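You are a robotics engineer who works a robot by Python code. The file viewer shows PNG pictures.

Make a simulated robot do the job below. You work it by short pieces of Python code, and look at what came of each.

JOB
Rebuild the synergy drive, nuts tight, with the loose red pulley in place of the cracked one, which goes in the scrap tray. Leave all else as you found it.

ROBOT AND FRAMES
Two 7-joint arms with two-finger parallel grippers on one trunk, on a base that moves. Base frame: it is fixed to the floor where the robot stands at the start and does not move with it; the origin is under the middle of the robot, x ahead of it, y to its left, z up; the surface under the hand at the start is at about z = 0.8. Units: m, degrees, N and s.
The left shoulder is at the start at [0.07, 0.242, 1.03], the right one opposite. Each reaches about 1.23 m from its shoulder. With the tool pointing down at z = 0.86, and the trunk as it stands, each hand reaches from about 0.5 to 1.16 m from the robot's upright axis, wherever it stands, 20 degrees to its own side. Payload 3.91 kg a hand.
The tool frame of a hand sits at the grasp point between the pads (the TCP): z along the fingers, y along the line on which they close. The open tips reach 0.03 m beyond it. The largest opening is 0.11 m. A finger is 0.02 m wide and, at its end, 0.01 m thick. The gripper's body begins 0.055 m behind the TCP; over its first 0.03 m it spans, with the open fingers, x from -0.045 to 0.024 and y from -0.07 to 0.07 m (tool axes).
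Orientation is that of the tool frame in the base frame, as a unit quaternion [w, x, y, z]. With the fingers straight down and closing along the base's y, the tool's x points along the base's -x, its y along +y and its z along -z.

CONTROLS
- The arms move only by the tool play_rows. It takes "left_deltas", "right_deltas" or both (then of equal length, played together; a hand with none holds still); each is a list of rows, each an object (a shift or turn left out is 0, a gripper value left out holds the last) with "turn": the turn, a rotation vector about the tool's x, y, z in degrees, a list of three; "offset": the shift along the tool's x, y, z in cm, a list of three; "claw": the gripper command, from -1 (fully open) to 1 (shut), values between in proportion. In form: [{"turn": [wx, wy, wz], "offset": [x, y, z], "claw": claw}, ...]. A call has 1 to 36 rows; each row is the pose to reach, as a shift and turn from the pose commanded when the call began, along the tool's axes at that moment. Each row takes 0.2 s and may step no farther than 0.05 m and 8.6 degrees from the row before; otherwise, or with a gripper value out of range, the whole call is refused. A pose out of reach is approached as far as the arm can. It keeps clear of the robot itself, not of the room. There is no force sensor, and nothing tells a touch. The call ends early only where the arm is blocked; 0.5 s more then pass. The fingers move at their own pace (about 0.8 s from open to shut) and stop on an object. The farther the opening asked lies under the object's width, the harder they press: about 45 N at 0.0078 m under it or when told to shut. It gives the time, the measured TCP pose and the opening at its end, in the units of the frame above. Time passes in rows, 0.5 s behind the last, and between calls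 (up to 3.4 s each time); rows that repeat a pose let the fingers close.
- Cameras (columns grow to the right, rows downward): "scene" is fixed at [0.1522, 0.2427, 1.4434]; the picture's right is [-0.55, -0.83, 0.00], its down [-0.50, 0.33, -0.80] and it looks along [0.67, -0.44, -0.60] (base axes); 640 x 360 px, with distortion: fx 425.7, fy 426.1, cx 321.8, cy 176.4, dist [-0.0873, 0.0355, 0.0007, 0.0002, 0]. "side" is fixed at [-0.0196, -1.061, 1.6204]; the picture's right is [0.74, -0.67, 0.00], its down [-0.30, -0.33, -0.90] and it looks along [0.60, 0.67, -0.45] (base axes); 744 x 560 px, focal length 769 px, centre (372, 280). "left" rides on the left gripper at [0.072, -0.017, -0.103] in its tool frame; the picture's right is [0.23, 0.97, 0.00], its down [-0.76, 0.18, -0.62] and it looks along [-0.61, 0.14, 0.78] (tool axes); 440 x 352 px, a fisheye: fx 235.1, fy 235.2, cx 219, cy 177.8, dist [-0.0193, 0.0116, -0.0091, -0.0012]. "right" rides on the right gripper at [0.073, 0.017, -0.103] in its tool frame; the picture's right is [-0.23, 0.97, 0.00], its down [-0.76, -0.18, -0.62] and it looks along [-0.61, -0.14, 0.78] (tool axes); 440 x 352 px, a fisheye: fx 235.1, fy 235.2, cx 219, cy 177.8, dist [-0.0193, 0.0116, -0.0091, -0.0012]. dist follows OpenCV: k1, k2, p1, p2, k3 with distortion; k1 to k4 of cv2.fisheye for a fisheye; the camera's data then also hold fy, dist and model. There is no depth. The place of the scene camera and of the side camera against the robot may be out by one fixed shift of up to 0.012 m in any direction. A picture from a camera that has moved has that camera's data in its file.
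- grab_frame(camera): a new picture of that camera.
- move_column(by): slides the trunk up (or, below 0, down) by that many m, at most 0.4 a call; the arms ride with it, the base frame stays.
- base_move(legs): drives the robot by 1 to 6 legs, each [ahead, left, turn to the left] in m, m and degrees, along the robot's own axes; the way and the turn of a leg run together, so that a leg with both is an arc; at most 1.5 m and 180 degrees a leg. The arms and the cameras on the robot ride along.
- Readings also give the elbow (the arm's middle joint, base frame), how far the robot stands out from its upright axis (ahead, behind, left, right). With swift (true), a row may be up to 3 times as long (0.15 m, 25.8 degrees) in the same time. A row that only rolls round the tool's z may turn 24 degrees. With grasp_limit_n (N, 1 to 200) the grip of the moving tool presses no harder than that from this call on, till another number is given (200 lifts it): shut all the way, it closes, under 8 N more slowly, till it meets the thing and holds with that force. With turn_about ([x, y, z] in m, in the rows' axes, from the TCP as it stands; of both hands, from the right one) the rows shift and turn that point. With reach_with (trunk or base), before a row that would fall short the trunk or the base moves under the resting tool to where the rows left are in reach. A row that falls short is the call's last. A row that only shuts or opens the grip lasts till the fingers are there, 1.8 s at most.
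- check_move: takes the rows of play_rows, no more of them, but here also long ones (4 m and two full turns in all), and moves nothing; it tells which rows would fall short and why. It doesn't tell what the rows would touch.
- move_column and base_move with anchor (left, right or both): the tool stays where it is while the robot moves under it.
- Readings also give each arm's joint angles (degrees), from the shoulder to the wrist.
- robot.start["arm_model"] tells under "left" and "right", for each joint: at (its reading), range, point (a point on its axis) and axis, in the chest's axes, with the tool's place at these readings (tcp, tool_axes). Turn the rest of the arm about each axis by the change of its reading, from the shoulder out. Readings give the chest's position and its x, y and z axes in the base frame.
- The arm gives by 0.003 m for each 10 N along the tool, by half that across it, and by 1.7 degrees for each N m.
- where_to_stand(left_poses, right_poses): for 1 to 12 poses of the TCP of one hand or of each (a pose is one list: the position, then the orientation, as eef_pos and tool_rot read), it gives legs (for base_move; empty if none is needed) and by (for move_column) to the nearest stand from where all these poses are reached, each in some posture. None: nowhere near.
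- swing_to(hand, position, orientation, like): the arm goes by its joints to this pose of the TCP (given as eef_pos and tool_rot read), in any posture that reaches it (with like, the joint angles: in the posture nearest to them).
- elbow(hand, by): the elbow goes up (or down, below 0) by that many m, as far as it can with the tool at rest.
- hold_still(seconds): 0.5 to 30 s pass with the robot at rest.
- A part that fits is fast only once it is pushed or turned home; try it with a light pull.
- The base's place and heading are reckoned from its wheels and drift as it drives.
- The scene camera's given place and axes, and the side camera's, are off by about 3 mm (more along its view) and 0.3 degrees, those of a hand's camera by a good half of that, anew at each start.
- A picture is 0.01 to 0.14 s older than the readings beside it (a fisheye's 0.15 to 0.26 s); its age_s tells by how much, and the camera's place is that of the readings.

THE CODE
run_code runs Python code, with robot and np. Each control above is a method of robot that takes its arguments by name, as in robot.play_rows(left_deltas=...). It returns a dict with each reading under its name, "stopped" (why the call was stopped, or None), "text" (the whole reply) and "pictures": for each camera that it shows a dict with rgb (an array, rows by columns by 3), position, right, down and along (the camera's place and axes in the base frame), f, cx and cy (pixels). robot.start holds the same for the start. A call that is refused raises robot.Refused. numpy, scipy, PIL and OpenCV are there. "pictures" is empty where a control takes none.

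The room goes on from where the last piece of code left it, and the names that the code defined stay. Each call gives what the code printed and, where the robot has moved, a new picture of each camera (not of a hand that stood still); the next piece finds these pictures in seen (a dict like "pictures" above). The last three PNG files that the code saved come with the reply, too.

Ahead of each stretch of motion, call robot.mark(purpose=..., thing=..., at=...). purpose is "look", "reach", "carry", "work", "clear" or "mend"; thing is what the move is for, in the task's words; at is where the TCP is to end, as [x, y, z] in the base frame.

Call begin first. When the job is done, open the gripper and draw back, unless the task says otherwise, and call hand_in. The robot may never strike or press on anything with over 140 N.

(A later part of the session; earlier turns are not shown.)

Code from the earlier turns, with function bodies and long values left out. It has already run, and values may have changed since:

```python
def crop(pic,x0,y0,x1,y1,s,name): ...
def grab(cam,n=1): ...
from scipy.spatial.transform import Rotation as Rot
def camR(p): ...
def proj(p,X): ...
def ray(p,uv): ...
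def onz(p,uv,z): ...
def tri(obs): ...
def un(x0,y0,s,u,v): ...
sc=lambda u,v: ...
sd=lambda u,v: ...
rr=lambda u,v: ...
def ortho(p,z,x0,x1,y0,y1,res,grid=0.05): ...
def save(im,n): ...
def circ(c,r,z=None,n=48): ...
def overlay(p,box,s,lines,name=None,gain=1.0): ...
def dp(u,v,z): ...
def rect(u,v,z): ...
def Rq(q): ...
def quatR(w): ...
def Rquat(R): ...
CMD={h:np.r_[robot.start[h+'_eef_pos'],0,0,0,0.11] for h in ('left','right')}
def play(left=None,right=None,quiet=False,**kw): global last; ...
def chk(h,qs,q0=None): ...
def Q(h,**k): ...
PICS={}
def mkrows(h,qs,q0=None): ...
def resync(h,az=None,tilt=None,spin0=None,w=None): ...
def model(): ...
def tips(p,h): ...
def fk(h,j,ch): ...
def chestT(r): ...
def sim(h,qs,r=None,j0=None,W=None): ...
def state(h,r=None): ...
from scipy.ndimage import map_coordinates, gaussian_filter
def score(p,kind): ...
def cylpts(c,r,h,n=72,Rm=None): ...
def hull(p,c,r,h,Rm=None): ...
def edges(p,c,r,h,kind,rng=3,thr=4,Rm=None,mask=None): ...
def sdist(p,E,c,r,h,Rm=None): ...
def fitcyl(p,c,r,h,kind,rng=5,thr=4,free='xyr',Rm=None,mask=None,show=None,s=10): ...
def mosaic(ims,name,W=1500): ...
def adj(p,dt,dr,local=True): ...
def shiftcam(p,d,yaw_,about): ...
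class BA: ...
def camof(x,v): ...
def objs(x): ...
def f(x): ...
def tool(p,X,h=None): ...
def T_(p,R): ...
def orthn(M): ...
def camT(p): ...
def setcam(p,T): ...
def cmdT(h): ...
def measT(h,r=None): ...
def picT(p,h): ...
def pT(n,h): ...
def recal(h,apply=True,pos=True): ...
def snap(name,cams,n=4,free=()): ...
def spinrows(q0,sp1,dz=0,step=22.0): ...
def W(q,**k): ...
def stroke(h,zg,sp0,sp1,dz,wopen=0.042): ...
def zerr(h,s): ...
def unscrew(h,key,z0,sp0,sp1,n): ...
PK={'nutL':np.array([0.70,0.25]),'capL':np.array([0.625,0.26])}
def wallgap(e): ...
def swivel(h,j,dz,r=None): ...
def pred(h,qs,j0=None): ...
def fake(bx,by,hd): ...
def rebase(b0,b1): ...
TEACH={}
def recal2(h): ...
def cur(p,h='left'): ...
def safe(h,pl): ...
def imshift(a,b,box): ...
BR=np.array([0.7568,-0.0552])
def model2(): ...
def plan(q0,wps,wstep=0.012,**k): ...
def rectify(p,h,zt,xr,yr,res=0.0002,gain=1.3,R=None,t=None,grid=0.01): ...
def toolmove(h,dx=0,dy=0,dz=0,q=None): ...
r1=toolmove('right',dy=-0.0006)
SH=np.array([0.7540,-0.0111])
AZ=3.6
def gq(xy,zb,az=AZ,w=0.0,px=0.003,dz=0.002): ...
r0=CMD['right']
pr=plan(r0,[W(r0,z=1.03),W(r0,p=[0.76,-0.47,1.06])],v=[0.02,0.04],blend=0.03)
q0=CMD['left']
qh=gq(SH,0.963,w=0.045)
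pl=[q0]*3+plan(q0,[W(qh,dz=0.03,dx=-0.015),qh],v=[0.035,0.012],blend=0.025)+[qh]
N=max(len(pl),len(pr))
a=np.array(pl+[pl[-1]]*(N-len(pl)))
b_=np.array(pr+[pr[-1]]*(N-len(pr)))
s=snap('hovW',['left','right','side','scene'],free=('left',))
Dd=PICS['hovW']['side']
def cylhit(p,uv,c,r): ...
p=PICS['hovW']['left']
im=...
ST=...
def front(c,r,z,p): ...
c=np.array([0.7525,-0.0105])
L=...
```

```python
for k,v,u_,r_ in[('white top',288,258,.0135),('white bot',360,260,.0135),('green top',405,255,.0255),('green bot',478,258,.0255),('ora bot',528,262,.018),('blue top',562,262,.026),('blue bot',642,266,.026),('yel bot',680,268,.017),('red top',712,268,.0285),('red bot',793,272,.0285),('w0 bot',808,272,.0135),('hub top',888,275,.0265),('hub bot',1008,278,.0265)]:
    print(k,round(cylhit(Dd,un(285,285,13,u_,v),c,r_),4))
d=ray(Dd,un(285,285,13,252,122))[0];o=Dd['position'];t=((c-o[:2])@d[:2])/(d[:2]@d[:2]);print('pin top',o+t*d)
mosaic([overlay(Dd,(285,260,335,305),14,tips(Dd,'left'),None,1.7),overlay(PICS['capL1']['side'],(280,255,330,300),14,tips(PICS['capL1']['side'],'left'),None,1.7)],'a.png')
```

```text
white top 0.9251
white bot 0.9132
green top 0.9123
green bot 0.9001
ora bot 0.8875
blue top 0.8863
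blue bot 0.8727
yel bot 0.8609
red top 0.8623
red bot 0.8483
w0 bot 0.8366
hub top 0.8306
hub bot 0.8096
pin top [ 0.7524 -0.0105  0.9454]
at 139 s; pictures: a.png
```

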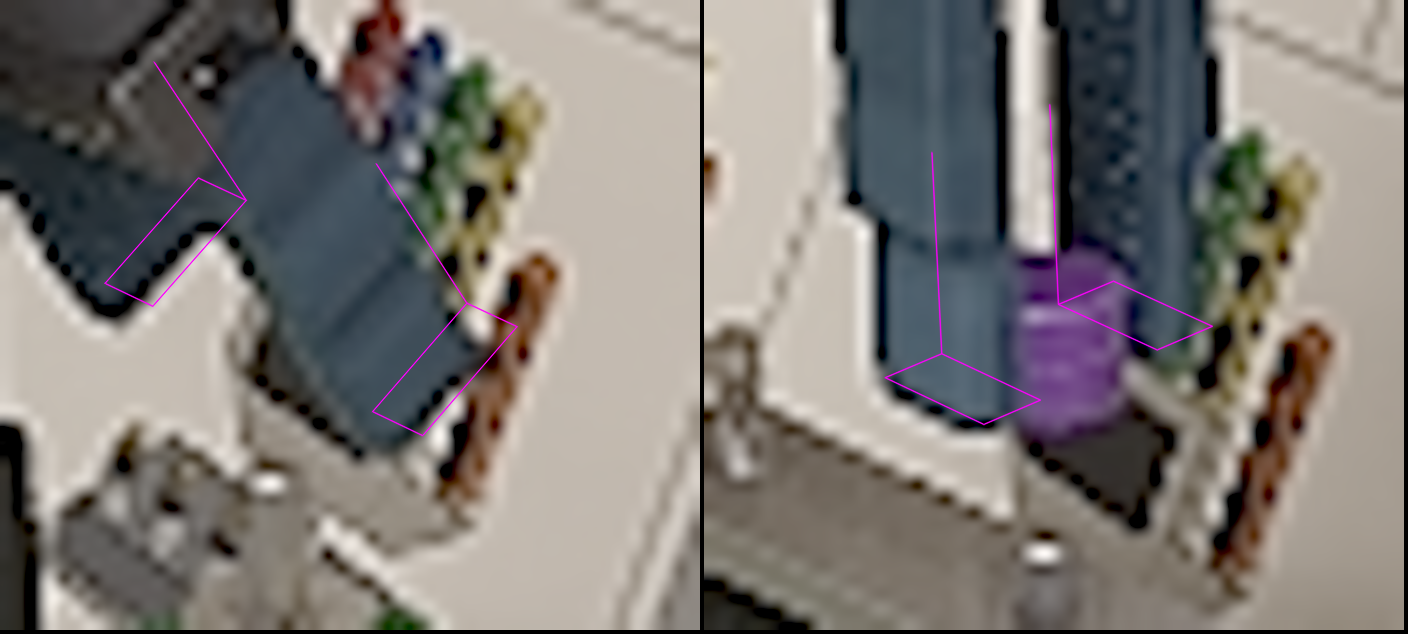

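```python
def gq(xy,zb,az=AZ,w=0.0,px=0.002,dz=0.002):
    a=np.radians(az);o=0.0063+px
    return np.array([xy[0]-o*np.cos(a),xy[1]-o*np.sin(a),zb+dz+0.031,az,30,180,w])
PART={'white':dict(zb=.915,r=.0135,h=.012,kind='white'),'green':dict(zb=.902,r=.0255,h=.013,kind='green'),'orange':dict(zb=.889,r=.018,h=.013,kind='orange'),
      'blue':dict(zb=.876,r=.026,h=.013,kind='blue'),'yellow':dict(zb=.863,r=.017,h=.013,kind='yellow'),'cracked':dict(zb=.850,r=.0285,h=.013,kind='red'),'red':dict(zb=.850,r=.0285,h=.013,kind='red')}
SH=np.array([0.7541,-0.0122]);ZUP=0.958
def seepart(p,name,xy,zb,rng=5):
    d=PART[name]
    if d['kind']=='white': p['sc_white']=gaussian_filter(p['rgbf'][...,0],0.4)
    par,E,m,im=fitcyl(p,[xy[0],xy[1],zb+d['h']],d['r'],d['h'],d['kind'],show=True,rng=rng,s=8)
    print('  ',name,np.round(par,4),'res %.2f'%m,'off mm',np.round((par[:2]-xy)*1000,2));return par,im
def axis_of(q): a=np.radians(q[3]);return q[:2]+0.0083*np.array([np.cos(a),np.sin(a)])
def topview(p,c,z,half=0.035,res=0.00012,gain=1.3,az=AZ,grid=0.005):
    Rz=Rot.from_euler('z',az,degrees=True).as_matrix()@np.diag([1,-1,-1.])
    return rectify(p,'left',0,(-half,half),(-half,half),res,gain,R=Rz,t=np.r_[c,z],grid=grid)
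robot.mark(purpose='reach',thing='white spacer on the left shaft',at=list(gq(SH,.915)[:3]))
qg=gq(SH,0.915,w=0.045)
play(left=plan(CMD['left'],[qg],v=0.015)+[W(qg,w=0)])
s=snap('W0',['left','side']);par,im0=seepart(s['left'],'white',SH,.915)
robot.mark(purpose='work',thing='draw the white spacer off the shaft',at=list(gq(SH,ZUP)[:3]))
play(left=plan(CMD['left'],[gq(SH,ZUP)],v=0.012,acc=0.3))
s=snap('W1',['left','side']);par,im1=seepart(s['left'],'white',SH,ZUP)
mosaic([topview(PICS['W0']['left'],SH,.927)[0],topview(s['left'],SH,ZUP+.012)[0],overlay(PICS['W0']['side'],(280,265,340,335),8,[],None,1.5),overlay(s['side'],(280,265,340,335),8,[],None,1.5)],'a.png',1200)
```

```text
left t=141.0 pos [ 0.744  -0.0142  0.949 ] err mm [-1.8 -1.5  1. ] rot err [ 0.1   0.1  -0.01] w 0.0241 
   j [103.9, 32.5, -100.3, 90.1, -93.2, 60.3, 29.9] elbow [0.1655, 0.1311, 1.1382] base [0.0058, -0.5812, 34.2] chest [0.0148, -0.5832, 1.0294] [("left joints allow a turn about the tool's z of", [200.0, -140.0])] stop: None
   left picture pose - cmd mm [ 0.3 -0.6  0.9] [0.14 0.02 0.11]
   white [ 0.7567 -0.0121  0.927   0.0132  0.012 ] res 0.12 off mm [2.64 0.1 ]
left t=142.9 pos [ 0.7463 -0.0141  0.9899] err mm [ 0.5 -1.4 -1.1] rot err [0.18 0.1  0.13] w 0.0241 
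   j [106.2, 32.1, -99.4, 89.1, -90.7, 62.4, 28.7] elbow [0.1623, 0.1219, 1.1577] base [0.0058, -0.5812, 34.2] chest [0.0149, -0.583, 1.0292] [("left joints allow a turn about the tool's z of", [200.0, -140.0])] stop: None
   left picture pose - cmd mm [ 0.6 -0.4  0.8] [0.14 0.   0.08]
   white [ 0.7568 -0.0119  0.97    0.0131  0.012 ] res 0.21 off mm [2.67 0.3 ]
at 143 s; pictures: scene, left, side, a.png
```

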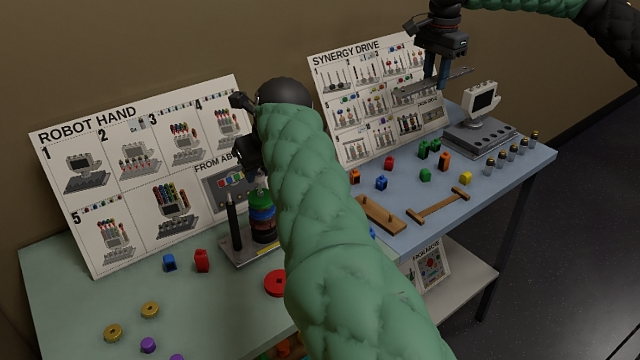

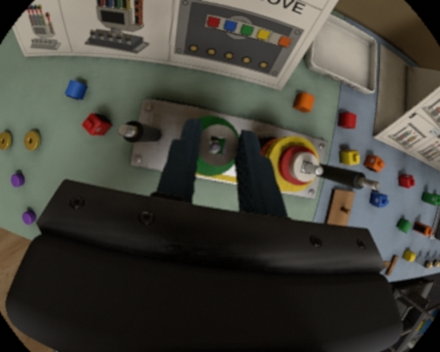

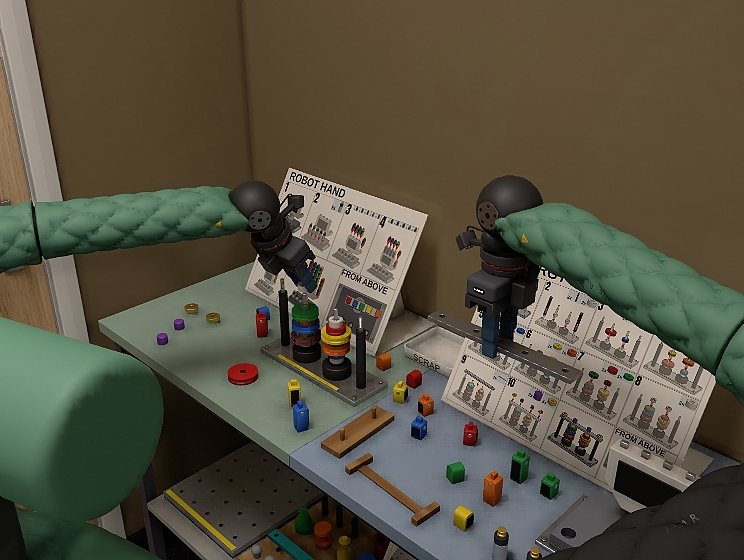

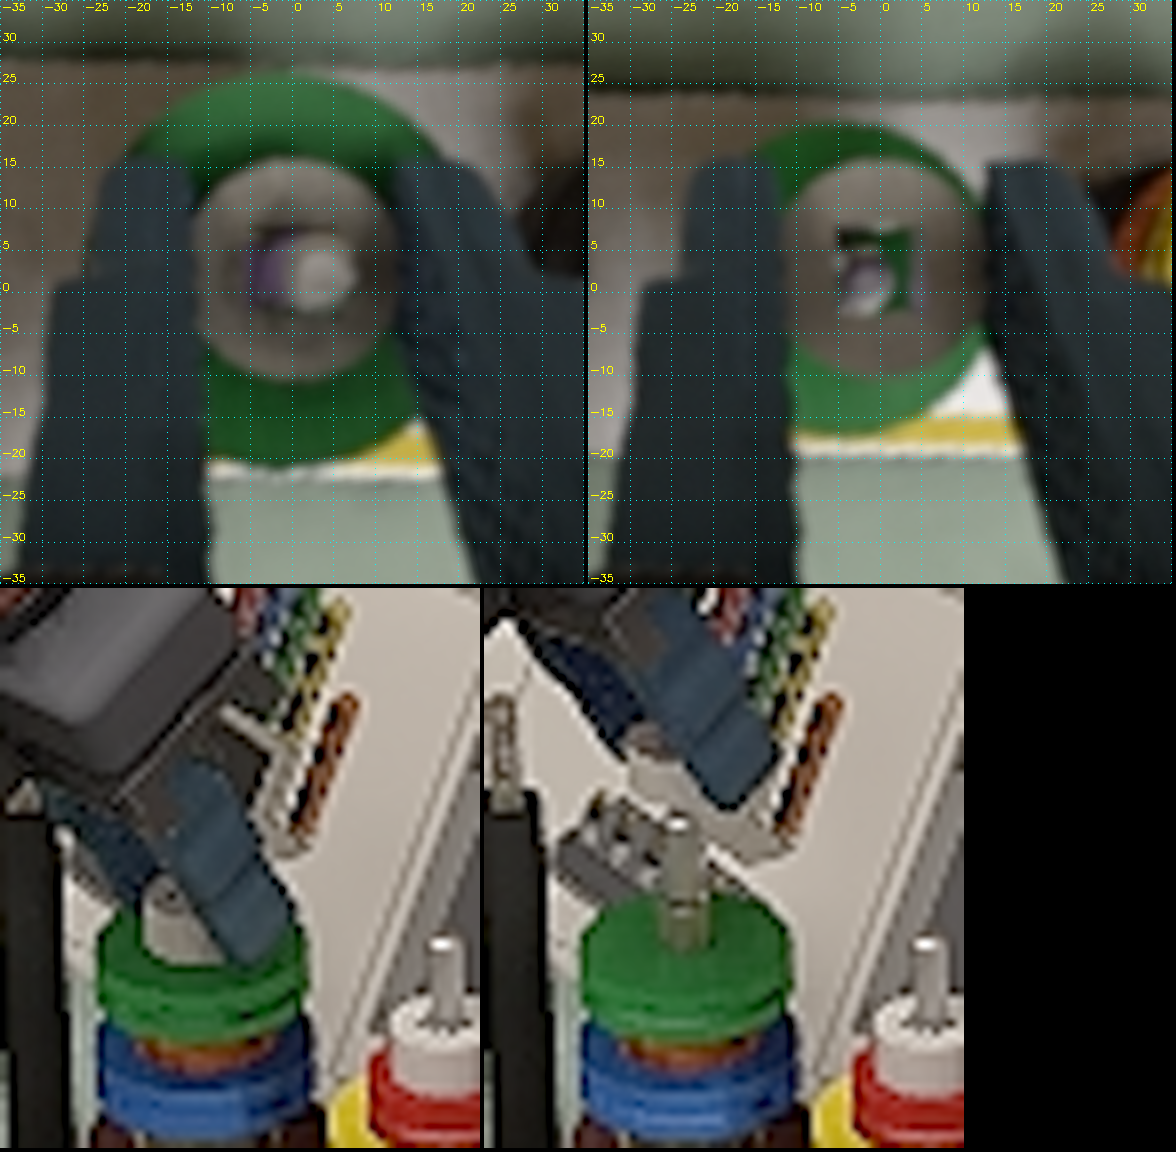

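```python
PK.update(white=np.array([0.672,-0.038]),green=np.array([0.598,0.112]),orange=np.array([0.672,0.108]),blue=np.array([0.640,0.192]),yellow=np.array([0.595,-0.058]))
ZT=0.8025
def park(name,label):
    xy=PK[name];q0=CMD['left']
    robot.mark(purpose='carry',thing=label+', to a free place on the table',at=list(gq(xy,ZT)[:3]))
    via=gq([0.685,SH[1]+0.35*(xy[1]-SH[1])],0.966)
    pl=plan(q0,[via,gq(xy,0.875),gq(xy,ZT+0.010),gq(xy,ZT-0.001)],v=[0.035,0.035,0.028,0.005],blend=[0.03,0.03,0])
    play(left=safe('left',pl))
    s=snap('park_'+name,['left','side']);par,im=seepart(s['left'],name,xy,ZT)
    TEACH[name+'_park']=(cmdT('left'),CMD['left'].copy());PART[name]['parkfit']=par
    return s,im
s,im=park('white','white spacer')
mosaic([topview(s['left'],PK['white'],ZT+.012)[0],overlay(s['side'],(235,340,305,410),8,[],None,1.5)],'a.png',1200)
```

```text
rows 11 wall gap 0.194 j7 [29. 40.] end j [ 100.   39. -105.  104. -104.   55.   40.]
left t=145.5 pos [ 0.6645 -0.0404  0.833 ] err mm [ 0.8 -1.9 -1.5] rot err [0.18 0.1  0.13] w 0.0241 
   j [99.8, 38.8, -105.2, 103.9, -104.7, 55.1, 40.9] elbow [0.1173, 0.1583, 1.0901] base [0.0058, -0.5812, 34.2] chest [0.0122, -0.5813, 1.0268] [("left joints allow a turn about the tool's z of", [210.0, -140.0])] stop: None
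   left picture pose - cmd mm [ 1.8 -1.6 -0.8] [0.1  0.   0.06]
   white [ 0.6747 -0.0378  0.8145  0.0131  0.012 ] res 0.12 off mm [2.69 0.23]
at 146 s; pictures: scene, left, side, a.png
```

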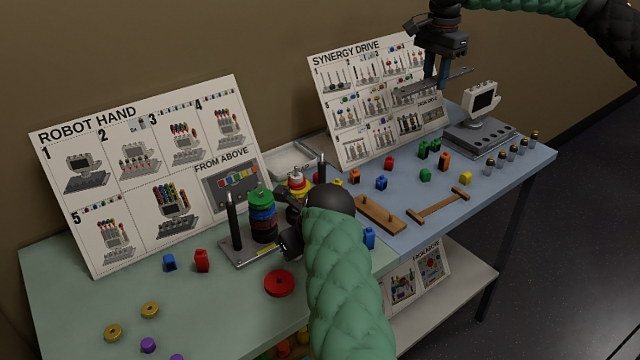

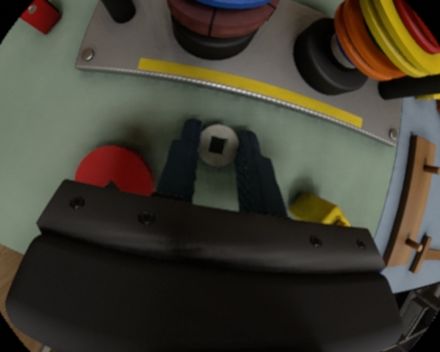

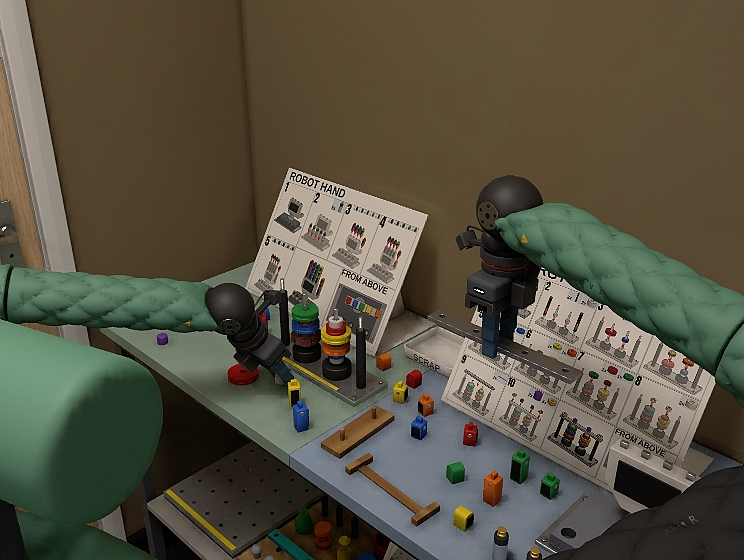

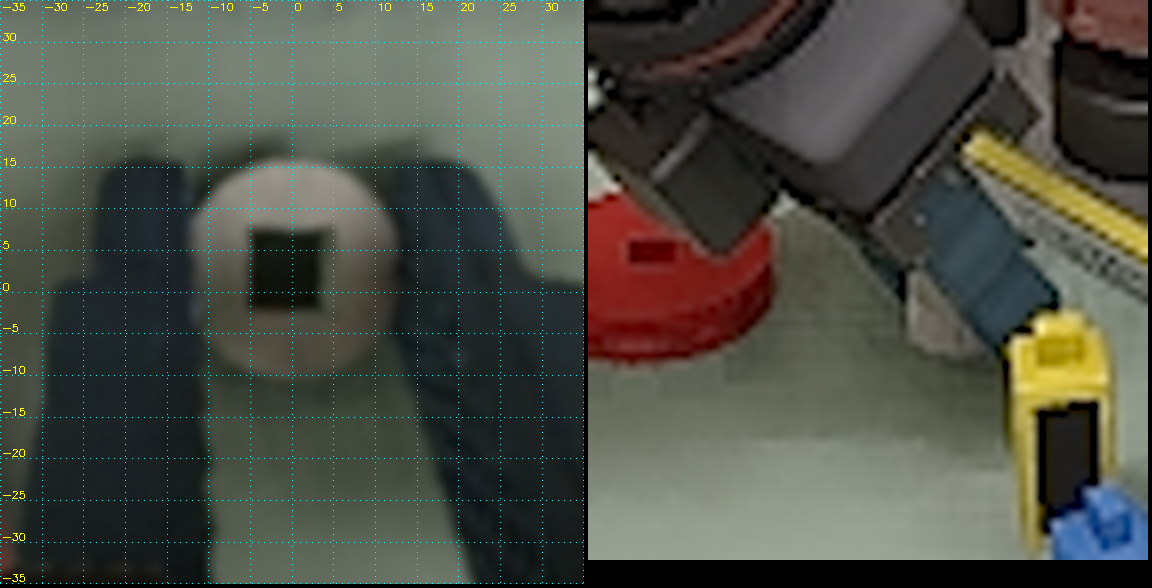

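```python
def wopen(name): return 2*PART[name]['r']+0.013
def release(name,label,dz=-0.001):
    q0=Q('left',dz=dz)
    robot.mark(purpose='clear',thing=label,at=list(q0[:3]))
    play(left=[q0,W(q0,w=wopen(name))],quiet=True)
    s=snap('rel_'+name,['left'],n=2); return s
def goshaft(name,label):
    d=PART[name];q0=CMD['left'];w=wopen(name);c=SH+[0.0012,0]
    robot.mark(purpose='reach',thing=label+' on the left shaft',at=list(gq(c,d['zb'])[:3]))
    xy=axis_of(q0)
    via=gq([0.685,SH[1]+0.35*(xy[1]-SH[1])],0.962,w=w)
    pl=plan(q0,[W(q0,dz=0.07),via,gq(c,0.964,w=w),gq(c,d['zb']+0.02,w=w),gq(c,d['zb'],w=w)],v=[0.03,0.035,0.035,0.022,0.010],blend=[0.03,0.03,0.018,0])
    play(left=safe('left',pl))
    s=snap('at_'+name,['left','side']);par,im=seepart(s['left'],name,c,d['zb']);return s,par
release('white','white spacer')
s,par=goshaft('green','green pulley')
mosaic([topview(s['left'],SH,.915,half=0.06,res=0.0002,grid=0.01)[0],overlay(s['side'],(270,265,350,365),7,[],None,1.5)],'a.png',1200)
```

```text
left picture pose - cmd mm [1.1 0.7 0.1] [ 0.11 -0.01  0.01]
   rows 12 wall gap 0.192 j7 [28. 40.] end j [ 104.   32. -101.   89.  -93.   60.   30.]
left t=148.9 pos [ 0.7465 -0.0135  0.9342] err mm [-0.5 -0.8 -0.8] rot err [ 0.08 -0.05  0.1 ] w 0.0642 
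   j [103.1, 32.3, -100.8, 90.0, -94.0, 59.2, 30.3] elbow [0.1662, 0.1263, 1.1302] base [0.0058, -0.5812, 34.2] chest [0.0142, -0.5822, 1.0295] [("left joints allow a turn about the tool's z of", [200.0, -140.0])] stop: None
   left picture pose - cmd mm [ 1.1  0.1 -0.4] [-0.04 -0.09  0.07]
   green [ 0.7555 -0.0122  0.915   0.0249  0.013 ] res 0.19 off mm [ 0.23 -0.02]
at 149 s; pictures: scene, left, side, a.png
```

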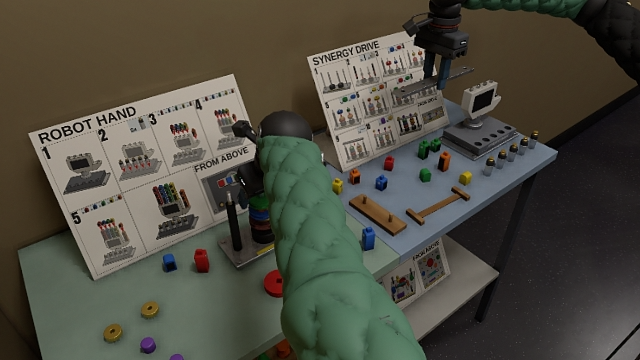

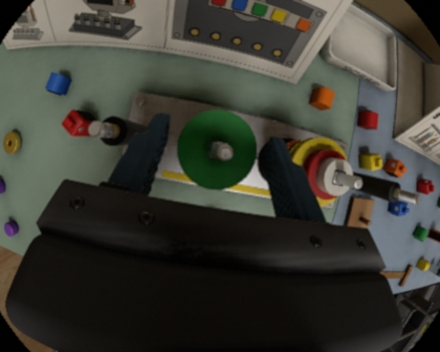

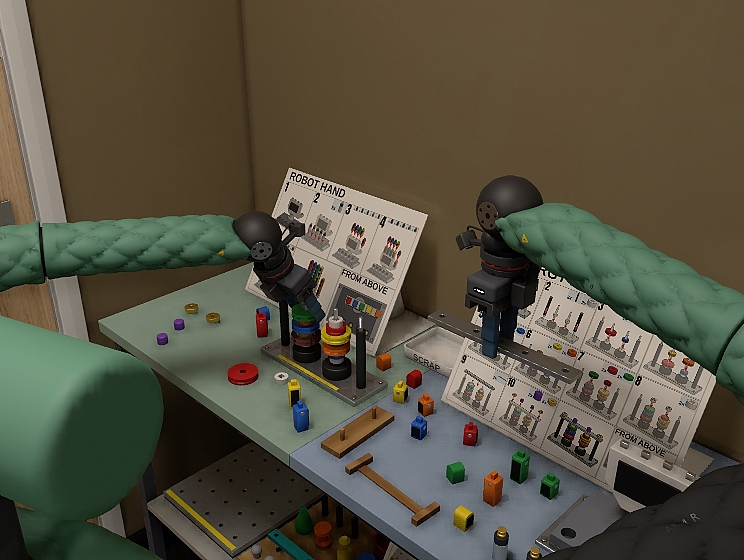

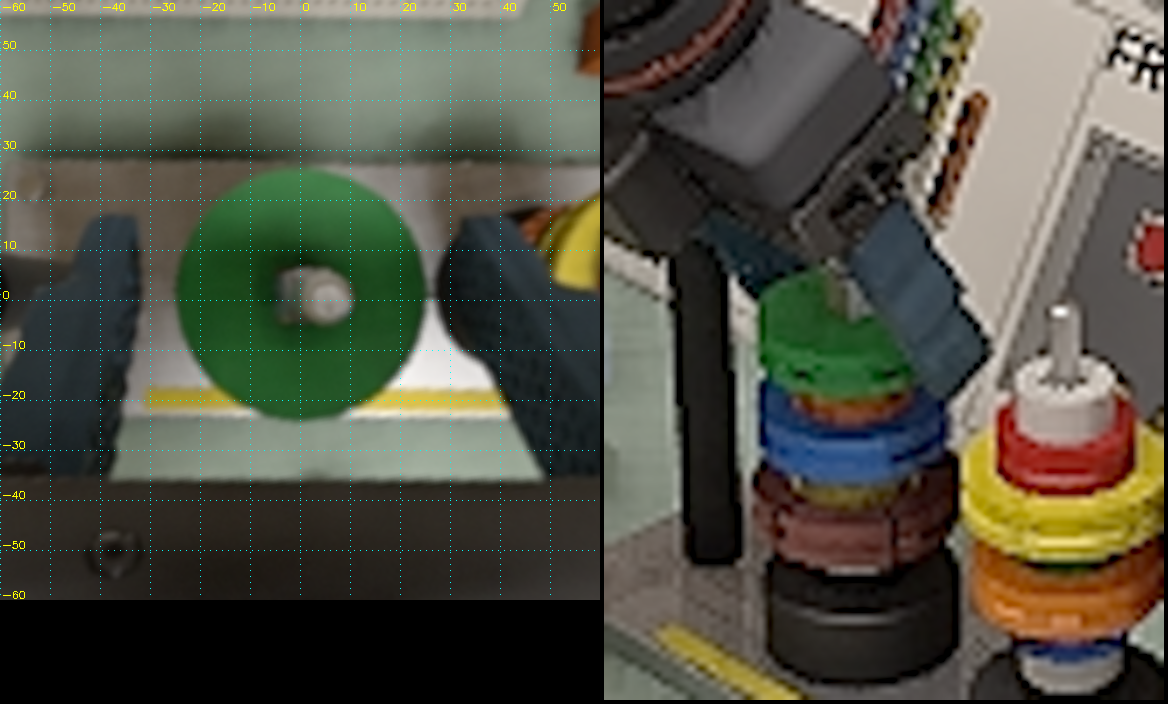

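```python
def drawoff(name,label,c=None):
    d=PART[name];q0=CMD['left'];c=axis_of(q0) if c is None else c
    robot.mark(purpose='work',thing='draw the '+label+' off the shaft',at=list(gq(c,ZUP)[:3]))
    qg=gq(c,d['zb'],w=0)
    pre=[W(qg,w=q0[6])] if np.linalg.norm(qg[:3]-q0[:3])>3e-4 else []
    play(left=pre+[qg]+plan(qg,[gq(c,ZUP)],v=0.014,acc=0.3))
    s=snap('off_'+name,['left','side']);par,im=seepart(s['left'],name,c,ZUP);d['offfit']=par;d['c']=c
    mosaic([topview(s['left'],c,ZUP+d['h'])[0],overlay(s['side'],(275,255,350,365),6,[],None,1.5)],'a.png',1200);return s
s=drawoff('green','green pulley')
```

```text
left t=151.4 pos [ 0.7466 -0.0145  0.9913] err mm [-0.4 -1.8  0.3] rot err [-0.03 -0.05  0.07] w 0.0503 
   j [106.0, 32.0, -99.2, 88.9, -90.7, 62.4, 28.6] elbow [0.162, 0.1263, 1.1602] base [0.0058, -0.5812, 34.2] chest [0.0134, -0.5819, 1.0315] [("left joints allow a turn about the tool's z of", [200.0, -140.0])] stop: None
   left picture pose - cmd mm [0.4 0.1 0.3] [0.02 0.1  0.11]
   green [ 0.756  -0.0124  0.971   0.026   0.013 ] res 0.20 off mm [ 0.72 -0.15]
at 151 s; pictures: scene, left, side, a.png
```

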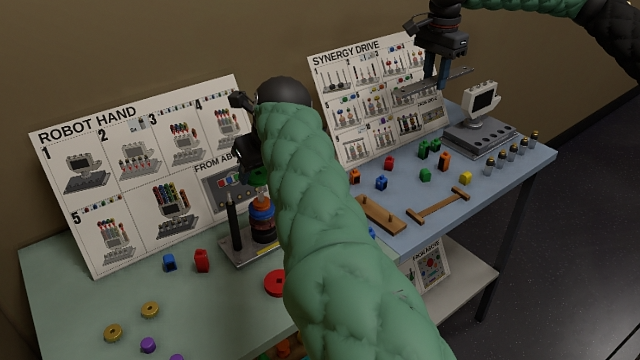

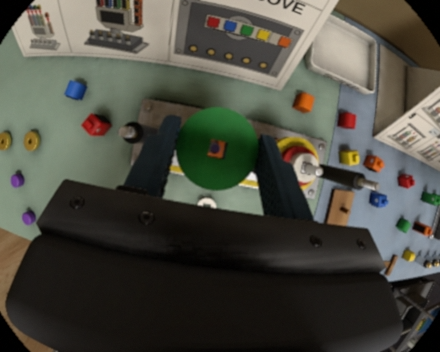

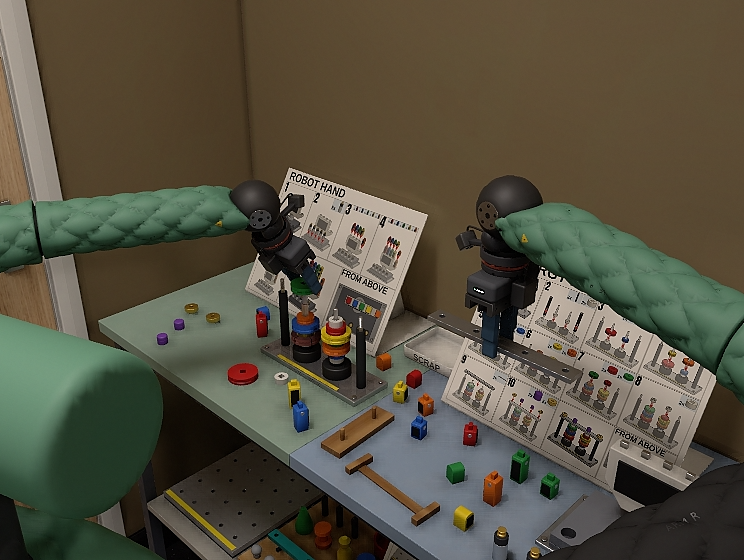

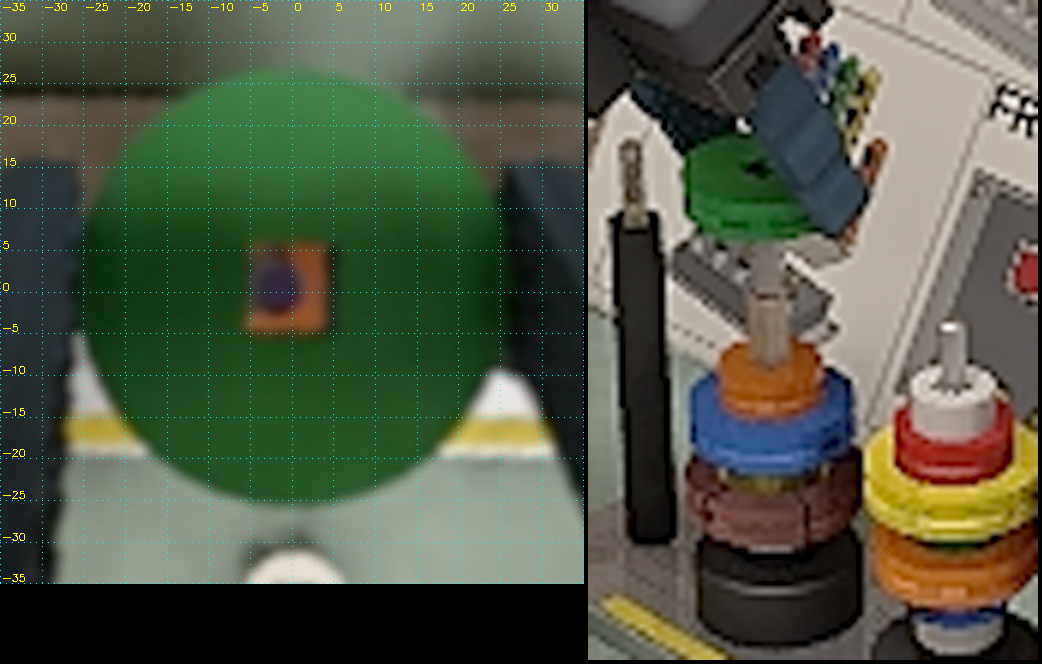

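```python
PART['green']['r']=0.026;PART['white']['r']=0.0131;ZT=0.802
s,im=park('green','green pulley')
im1=topview(s['left'],PK['green'],ZT+.013)[0]
ez=zerr('left',s);print('zerr',ez)
release('green','green pulley',dz=-0.001 if ez<1 else 0)
def goshaft(name,label):
    d=PART[name];q0=CMD['left'];w=wopen(name);c=SH+[0.0012,0]
    robot.mark(purpose='reach',thing=label+' on the left shaft',at=list(gq(c,d['zb'])[:3]))
    xy=axis_of(q0)
    via=gq([0.685,SH[1]+0.35*(xy[1]-SH[1])],0.962,w=w)
    pl=plan(q0,[W(q0,dz=0.07),via,gq(c,0.964,w=w),gq(c,d['zb']+0.015,w=w),gq(c,d['zb'],w=w)],v=[0.03,0.035,0.035,0.022,0.008],blend=[0.03,0.03,0.018,0])
    play(left=safe('left',pl+[pl[-1]]))
    s=snap('at_'+name,['left','side']);par,im=seepart(s['left'],name,c,d['zb']);return s,par
s,par=goshaft('orange','small orange pulley')
mosaic([im1,topview(s['left'],SH,.902,half=0.06,res=0.0002,grid=0.01)[0],overlay(s['side'],(270,275,350,365),7,tips(s['side'],'left'),None,1.5)],'a.png',1800)
```

```text
rows 13 wall gap 0.141 j7 [21. 28.] end j [  99.   52. -104.  101.  -97.   54.   22.]
left t=155.1 pos [0.5887 0.1126 0.8308] err mm [-1.   1.1 -3.2] rot err [ 0.05 -0.16  0.21] w 0.0503 
   j [98.3, 51.7, -104.2, 101.4, -98.1, 52.9, 22.8] elbow [-0.0005, 0.1904, 1.0731] base [0.0058, -0.5812, 34.2] chest [0.0129, -0.581, 1.0302] [("left joints allow a turn about the tool's z of", [190.0, -150.0])] stop: None
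   left picture pose - cmd mm [ 0.7  2.4 -1.4] [ 0.05 -0.07  0.07]
   green [0.5985 0.112  0.815  0.0261 0.013 ] res 0.11 off mm [0.51 0.03]
zerr -2.3184766336277196
   left picture pose - cmd mm [ 0.5  1.1 -1.5] [ 0.06 -0.03  0.2 ]
   rows 16 wall gap 0.140 j7 [21. 30.] end j [ 102.   32. -101.   90.  -94.   59.   30.]
left t=159.2 pos [ 0.7465 -0.0143  0.9231] err mm [-0.5 -1.6  1.1] rot err [ 0.05 -0.05  0.21] w 0.0494 
   j [102.6, 32.2, -101.3, 90.2, -94.5, 58.6, 30.7] elbow [0.1678, 0.1299, 1.1278] base [0.0058, -0.5812, 34.2] chest [0.013, -0.5824, 1.0291] [("left joints allow a turn about the tool's z of", [200.0, -140.0])] stop: None
   left picture pose - cmd mm [ 0.6 -1.1  1. ] [-0.09  0.    0.06]
   orange [ 0.7545 -0.0108  0.902   0.0171  0.013 ] res 0.10 off mm [-0.82  1.44]
at 159 s; pictures: scene, left, side, a.png
```

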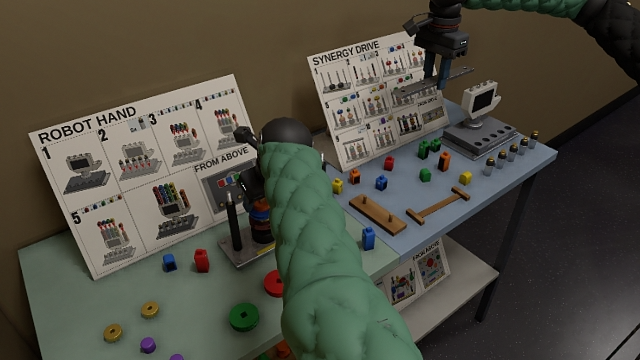

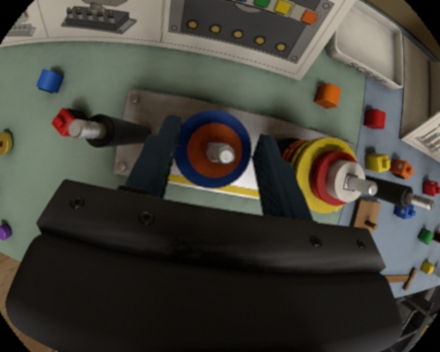

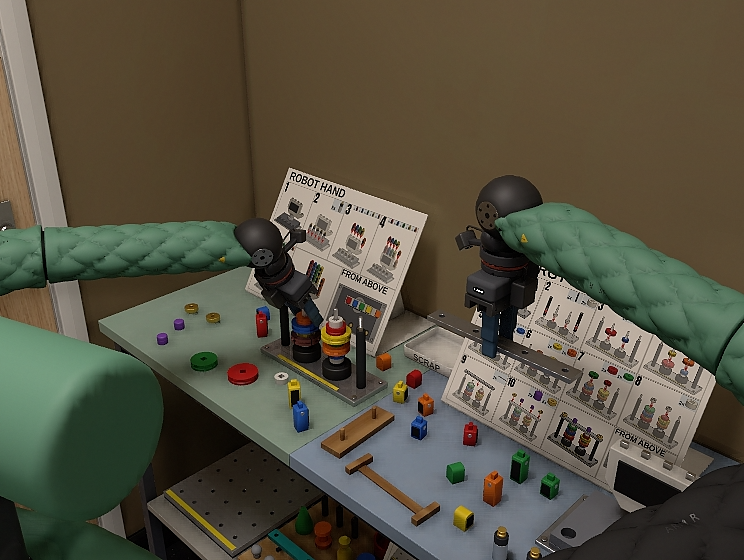

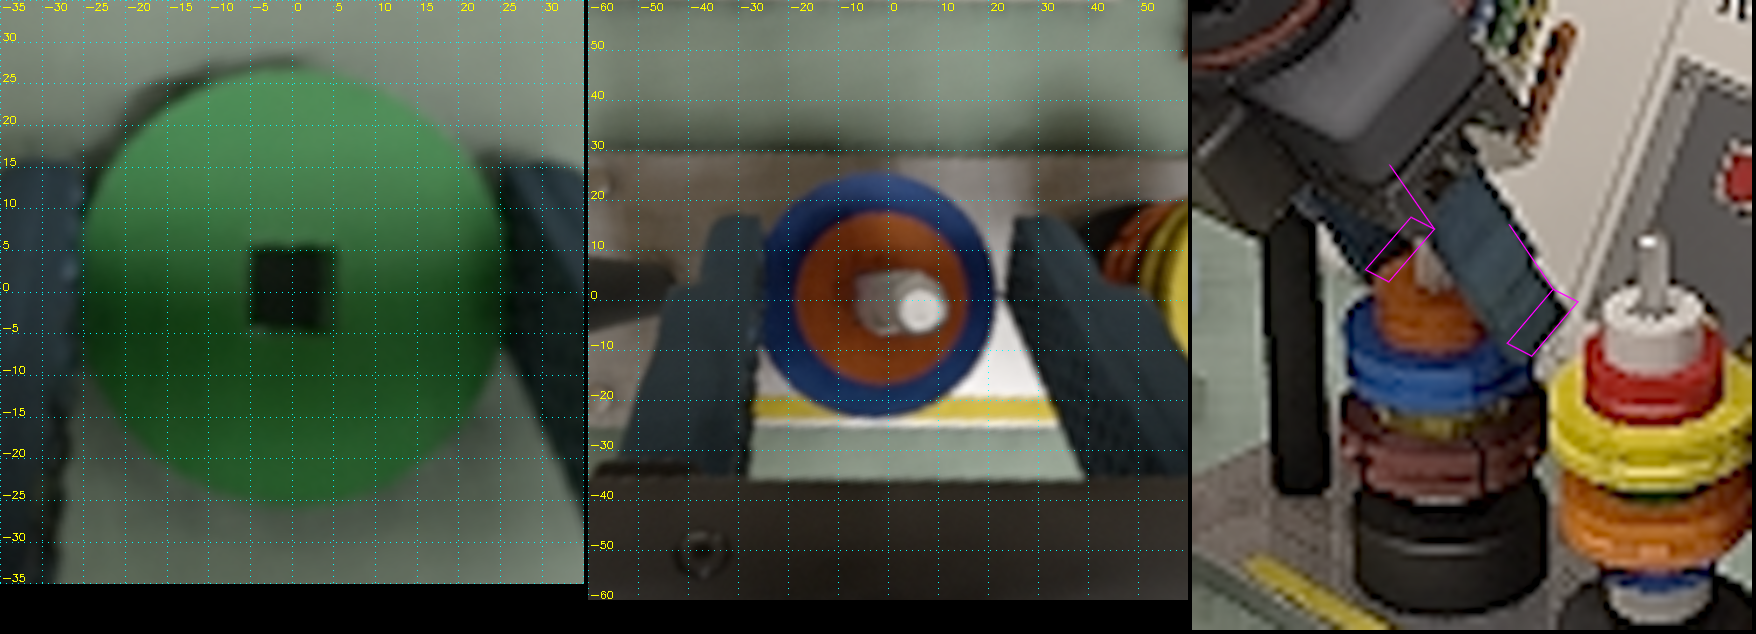

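```python
PART['orange']['r']=0.0172
c0=axis_of(CMD['left']);s=drawoff('orange','small orange pulley',c=c0+0.7*(par[:2]-c0))
```

```text
left t=162.2 pos [ 0.7454 -0.0134  0.9891] err mm [-1.  -1.7 -1.9] rot err [-0.04  0.09  0.07] w 0.0321 
   j [106.0, 32.2, -99.2, 89.1, -90.8, 62.5, 28.7] elbow [0.1658, 0.1247, 1.1583] base [0.0058, -0.5812, 34.2] chest [0.0147, -0.5813, 1.0315] [("left joints allow a turn about the tool's z of", [200.0, -140.0])] stop: None
   left picture pose - cmd mm [-0.9 -0.3  0.3] [0.02 0.08 0.06]
   orange [ 0.7559 -0.011   0.971   0.0166  0.013 ] res 0.22 off mm [1.18 0.22]
at 162 s; pictures: scene, left, side, a.png
```

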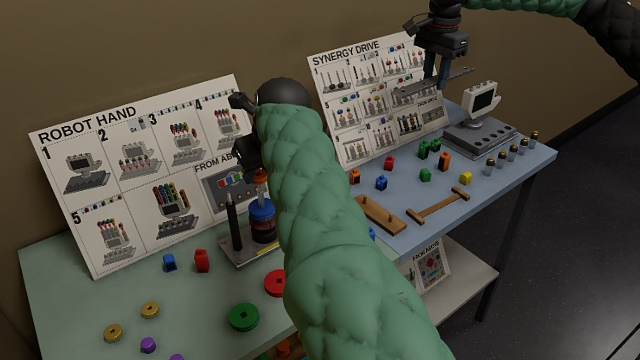

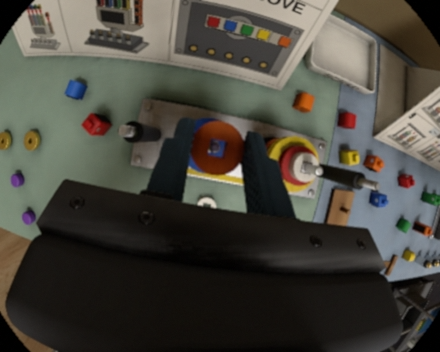

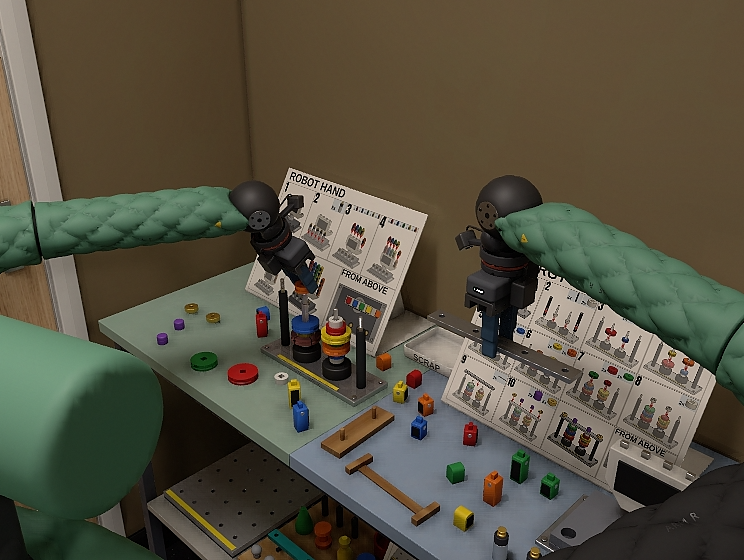

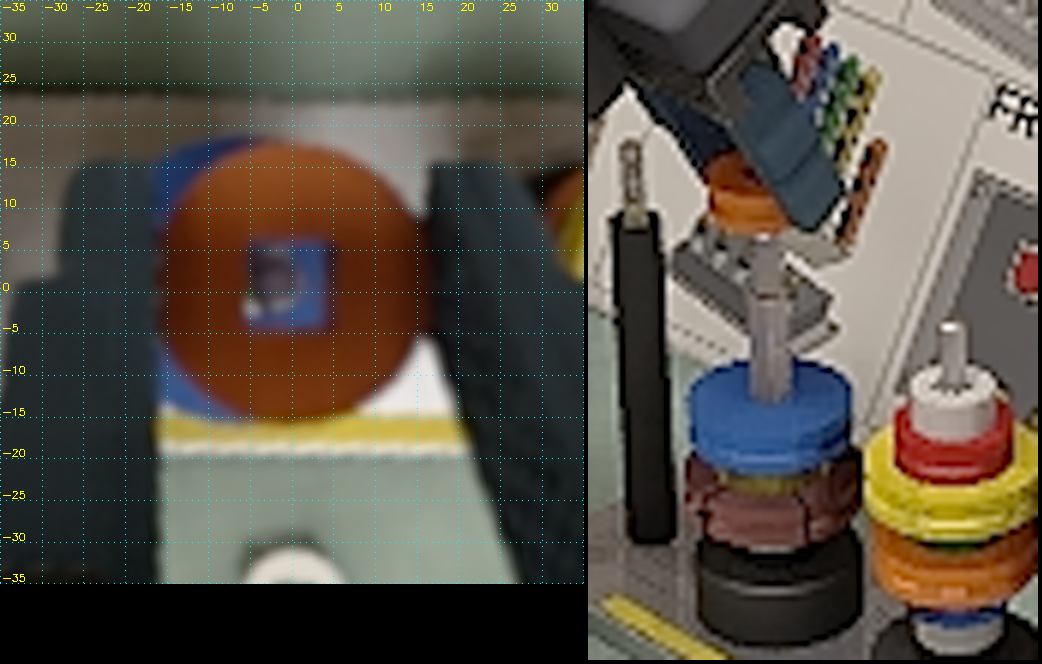

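```python
PART['orange']['r']=0.017
s,im=park('orange','small orange pulley')
im1=topview(s['left'],PK['orange'],ZT+.013)[0]
ez=zerr('left',s);print('zerr',ez)
release('orange','small orange pulley',dz=-0.001 if ez<1 else 0)
s,par=goshaft('blue','blue pulley')
mosaic([im1,topview(s['left'],SH,.889,half=0.06,res=0.0002,grid=0.01)[0],overlay(s['side'],(270,275,350,365),7,tips(s['side'],'left'),None,1.5)],'a.png',1800)
```

```text
rows 12 wall gap 0.168 j7 [20. 28.] end j [  97.   44. -103.   93.  -95.   53.   21.]
left t=165.1 pos [0.6647 0.1045 0.8333] err mm [ 1.  -3.  -0.7] rot err [-0.04  0.09  0.07] w 0.0321 
   j [97.3, 43.8, -103.1, 92.5, -96.1, 53.1, 21.5] elbow [0.0717, 0.1756, 1.0758] base [0.0058, -0.5812, 34.2] chest [0.0132, -0.5808, 1.0289] [("left joints allow a turn about the tool's z of", [190.0, -150.0])] stop: None
   left picture pose - cmd mm [ 0.6 -1.1 -0.4] [-0.05  0.09  0.1 ]
   orange [0.673 0.108 0.815 0.017 0.013] res 0.19 off mm [1.   0.04]
zerr -0.5395059017504478
   left picture pose - cmd mm [-0.1 -0.8  0.9] [-0.08  0.22  0.13]
   rows 16 wall gap 0.169 j7 [20. 30.] end j [ 102.   32. -101.   89.  -95.   58.   30.]
left t=169.3 pos [ 0.7454 -0.0147  0.9085] err mm [-1.6 -2.  -0.5] rot err [ 0.11 -0.04 -0.01] w 0.0649 
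   j [102.3, 32.4, -102.2, 90.6, -95.4, 57.5, 31.3] elbow [0.168, 0.129, 1.1208] base [0.0058, -0.5812, 34.2] chest [0.0155, -0.5817, 1.029] [("left joints allow a turn about the tool's z of", [200.0, -140.0])] stop: None
   left picture pose - cmd mm [-1.  -0.3  0.2] [ 0.1  -0.12  0.11]
   blue [ 0.7561 -0.0115  0.889   0.027   0.013 ] res 0.12 off mm [0.81 0.67]
at 169 s; pictures: scene, left, side, a.png
```

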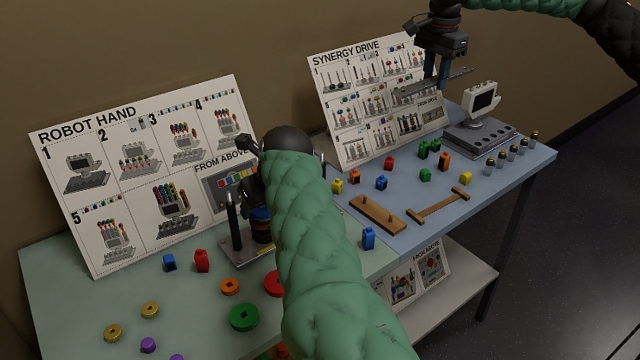

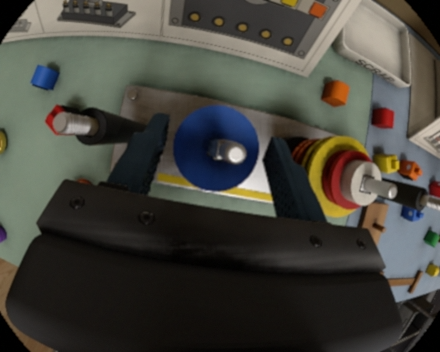

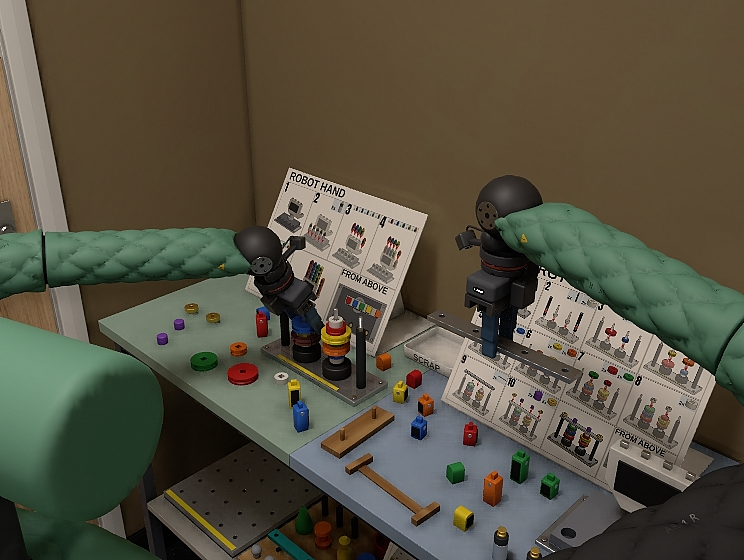

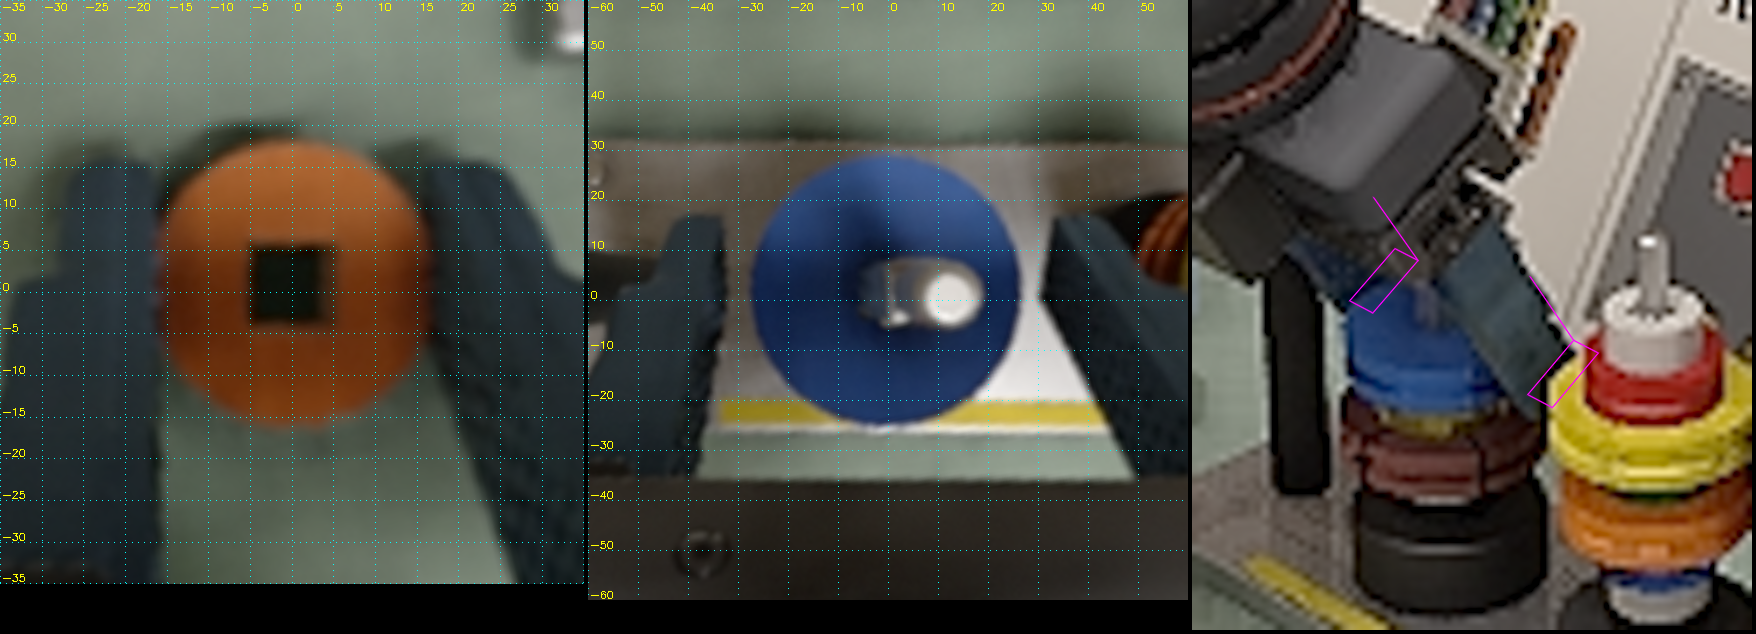

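```python
PART['blue']['r']=0.027
c0=axis_of(CMD['left']);s=drawoff('blue','blue pulley',c=c0+0.6*(par[:2]-c0))
```

```text
left t=172.9 pos [ 0.7473 -0.0145  0.9885] err mm [-0.2 -2.2 -2.5] rot err [ 0.1   0.1  -0.01] w 0.0523 
   j [106.2, 32.0, -99.6, 88.8, -90.8, 62.2, 28.6] elbow [0.1635, 0.1238, 1.1565] base [0.0058, -0.5812, 34.2] chest [0.0136, -0.583, 1.0296] [("left joints allow a turn about the tool's z of", [200.0, -140.0])] stop: None
   left picture pose - cmd mm [ 0.3  0.4 -0.4] [0.2  0.01 0.09]
   blue [ 0.7551 -0.0119  0.971   0.0271  0.013 ] res 0.18 off mm [-0.66 -0.14]
at 173 s; pictures: scene, left, side, a.png
```

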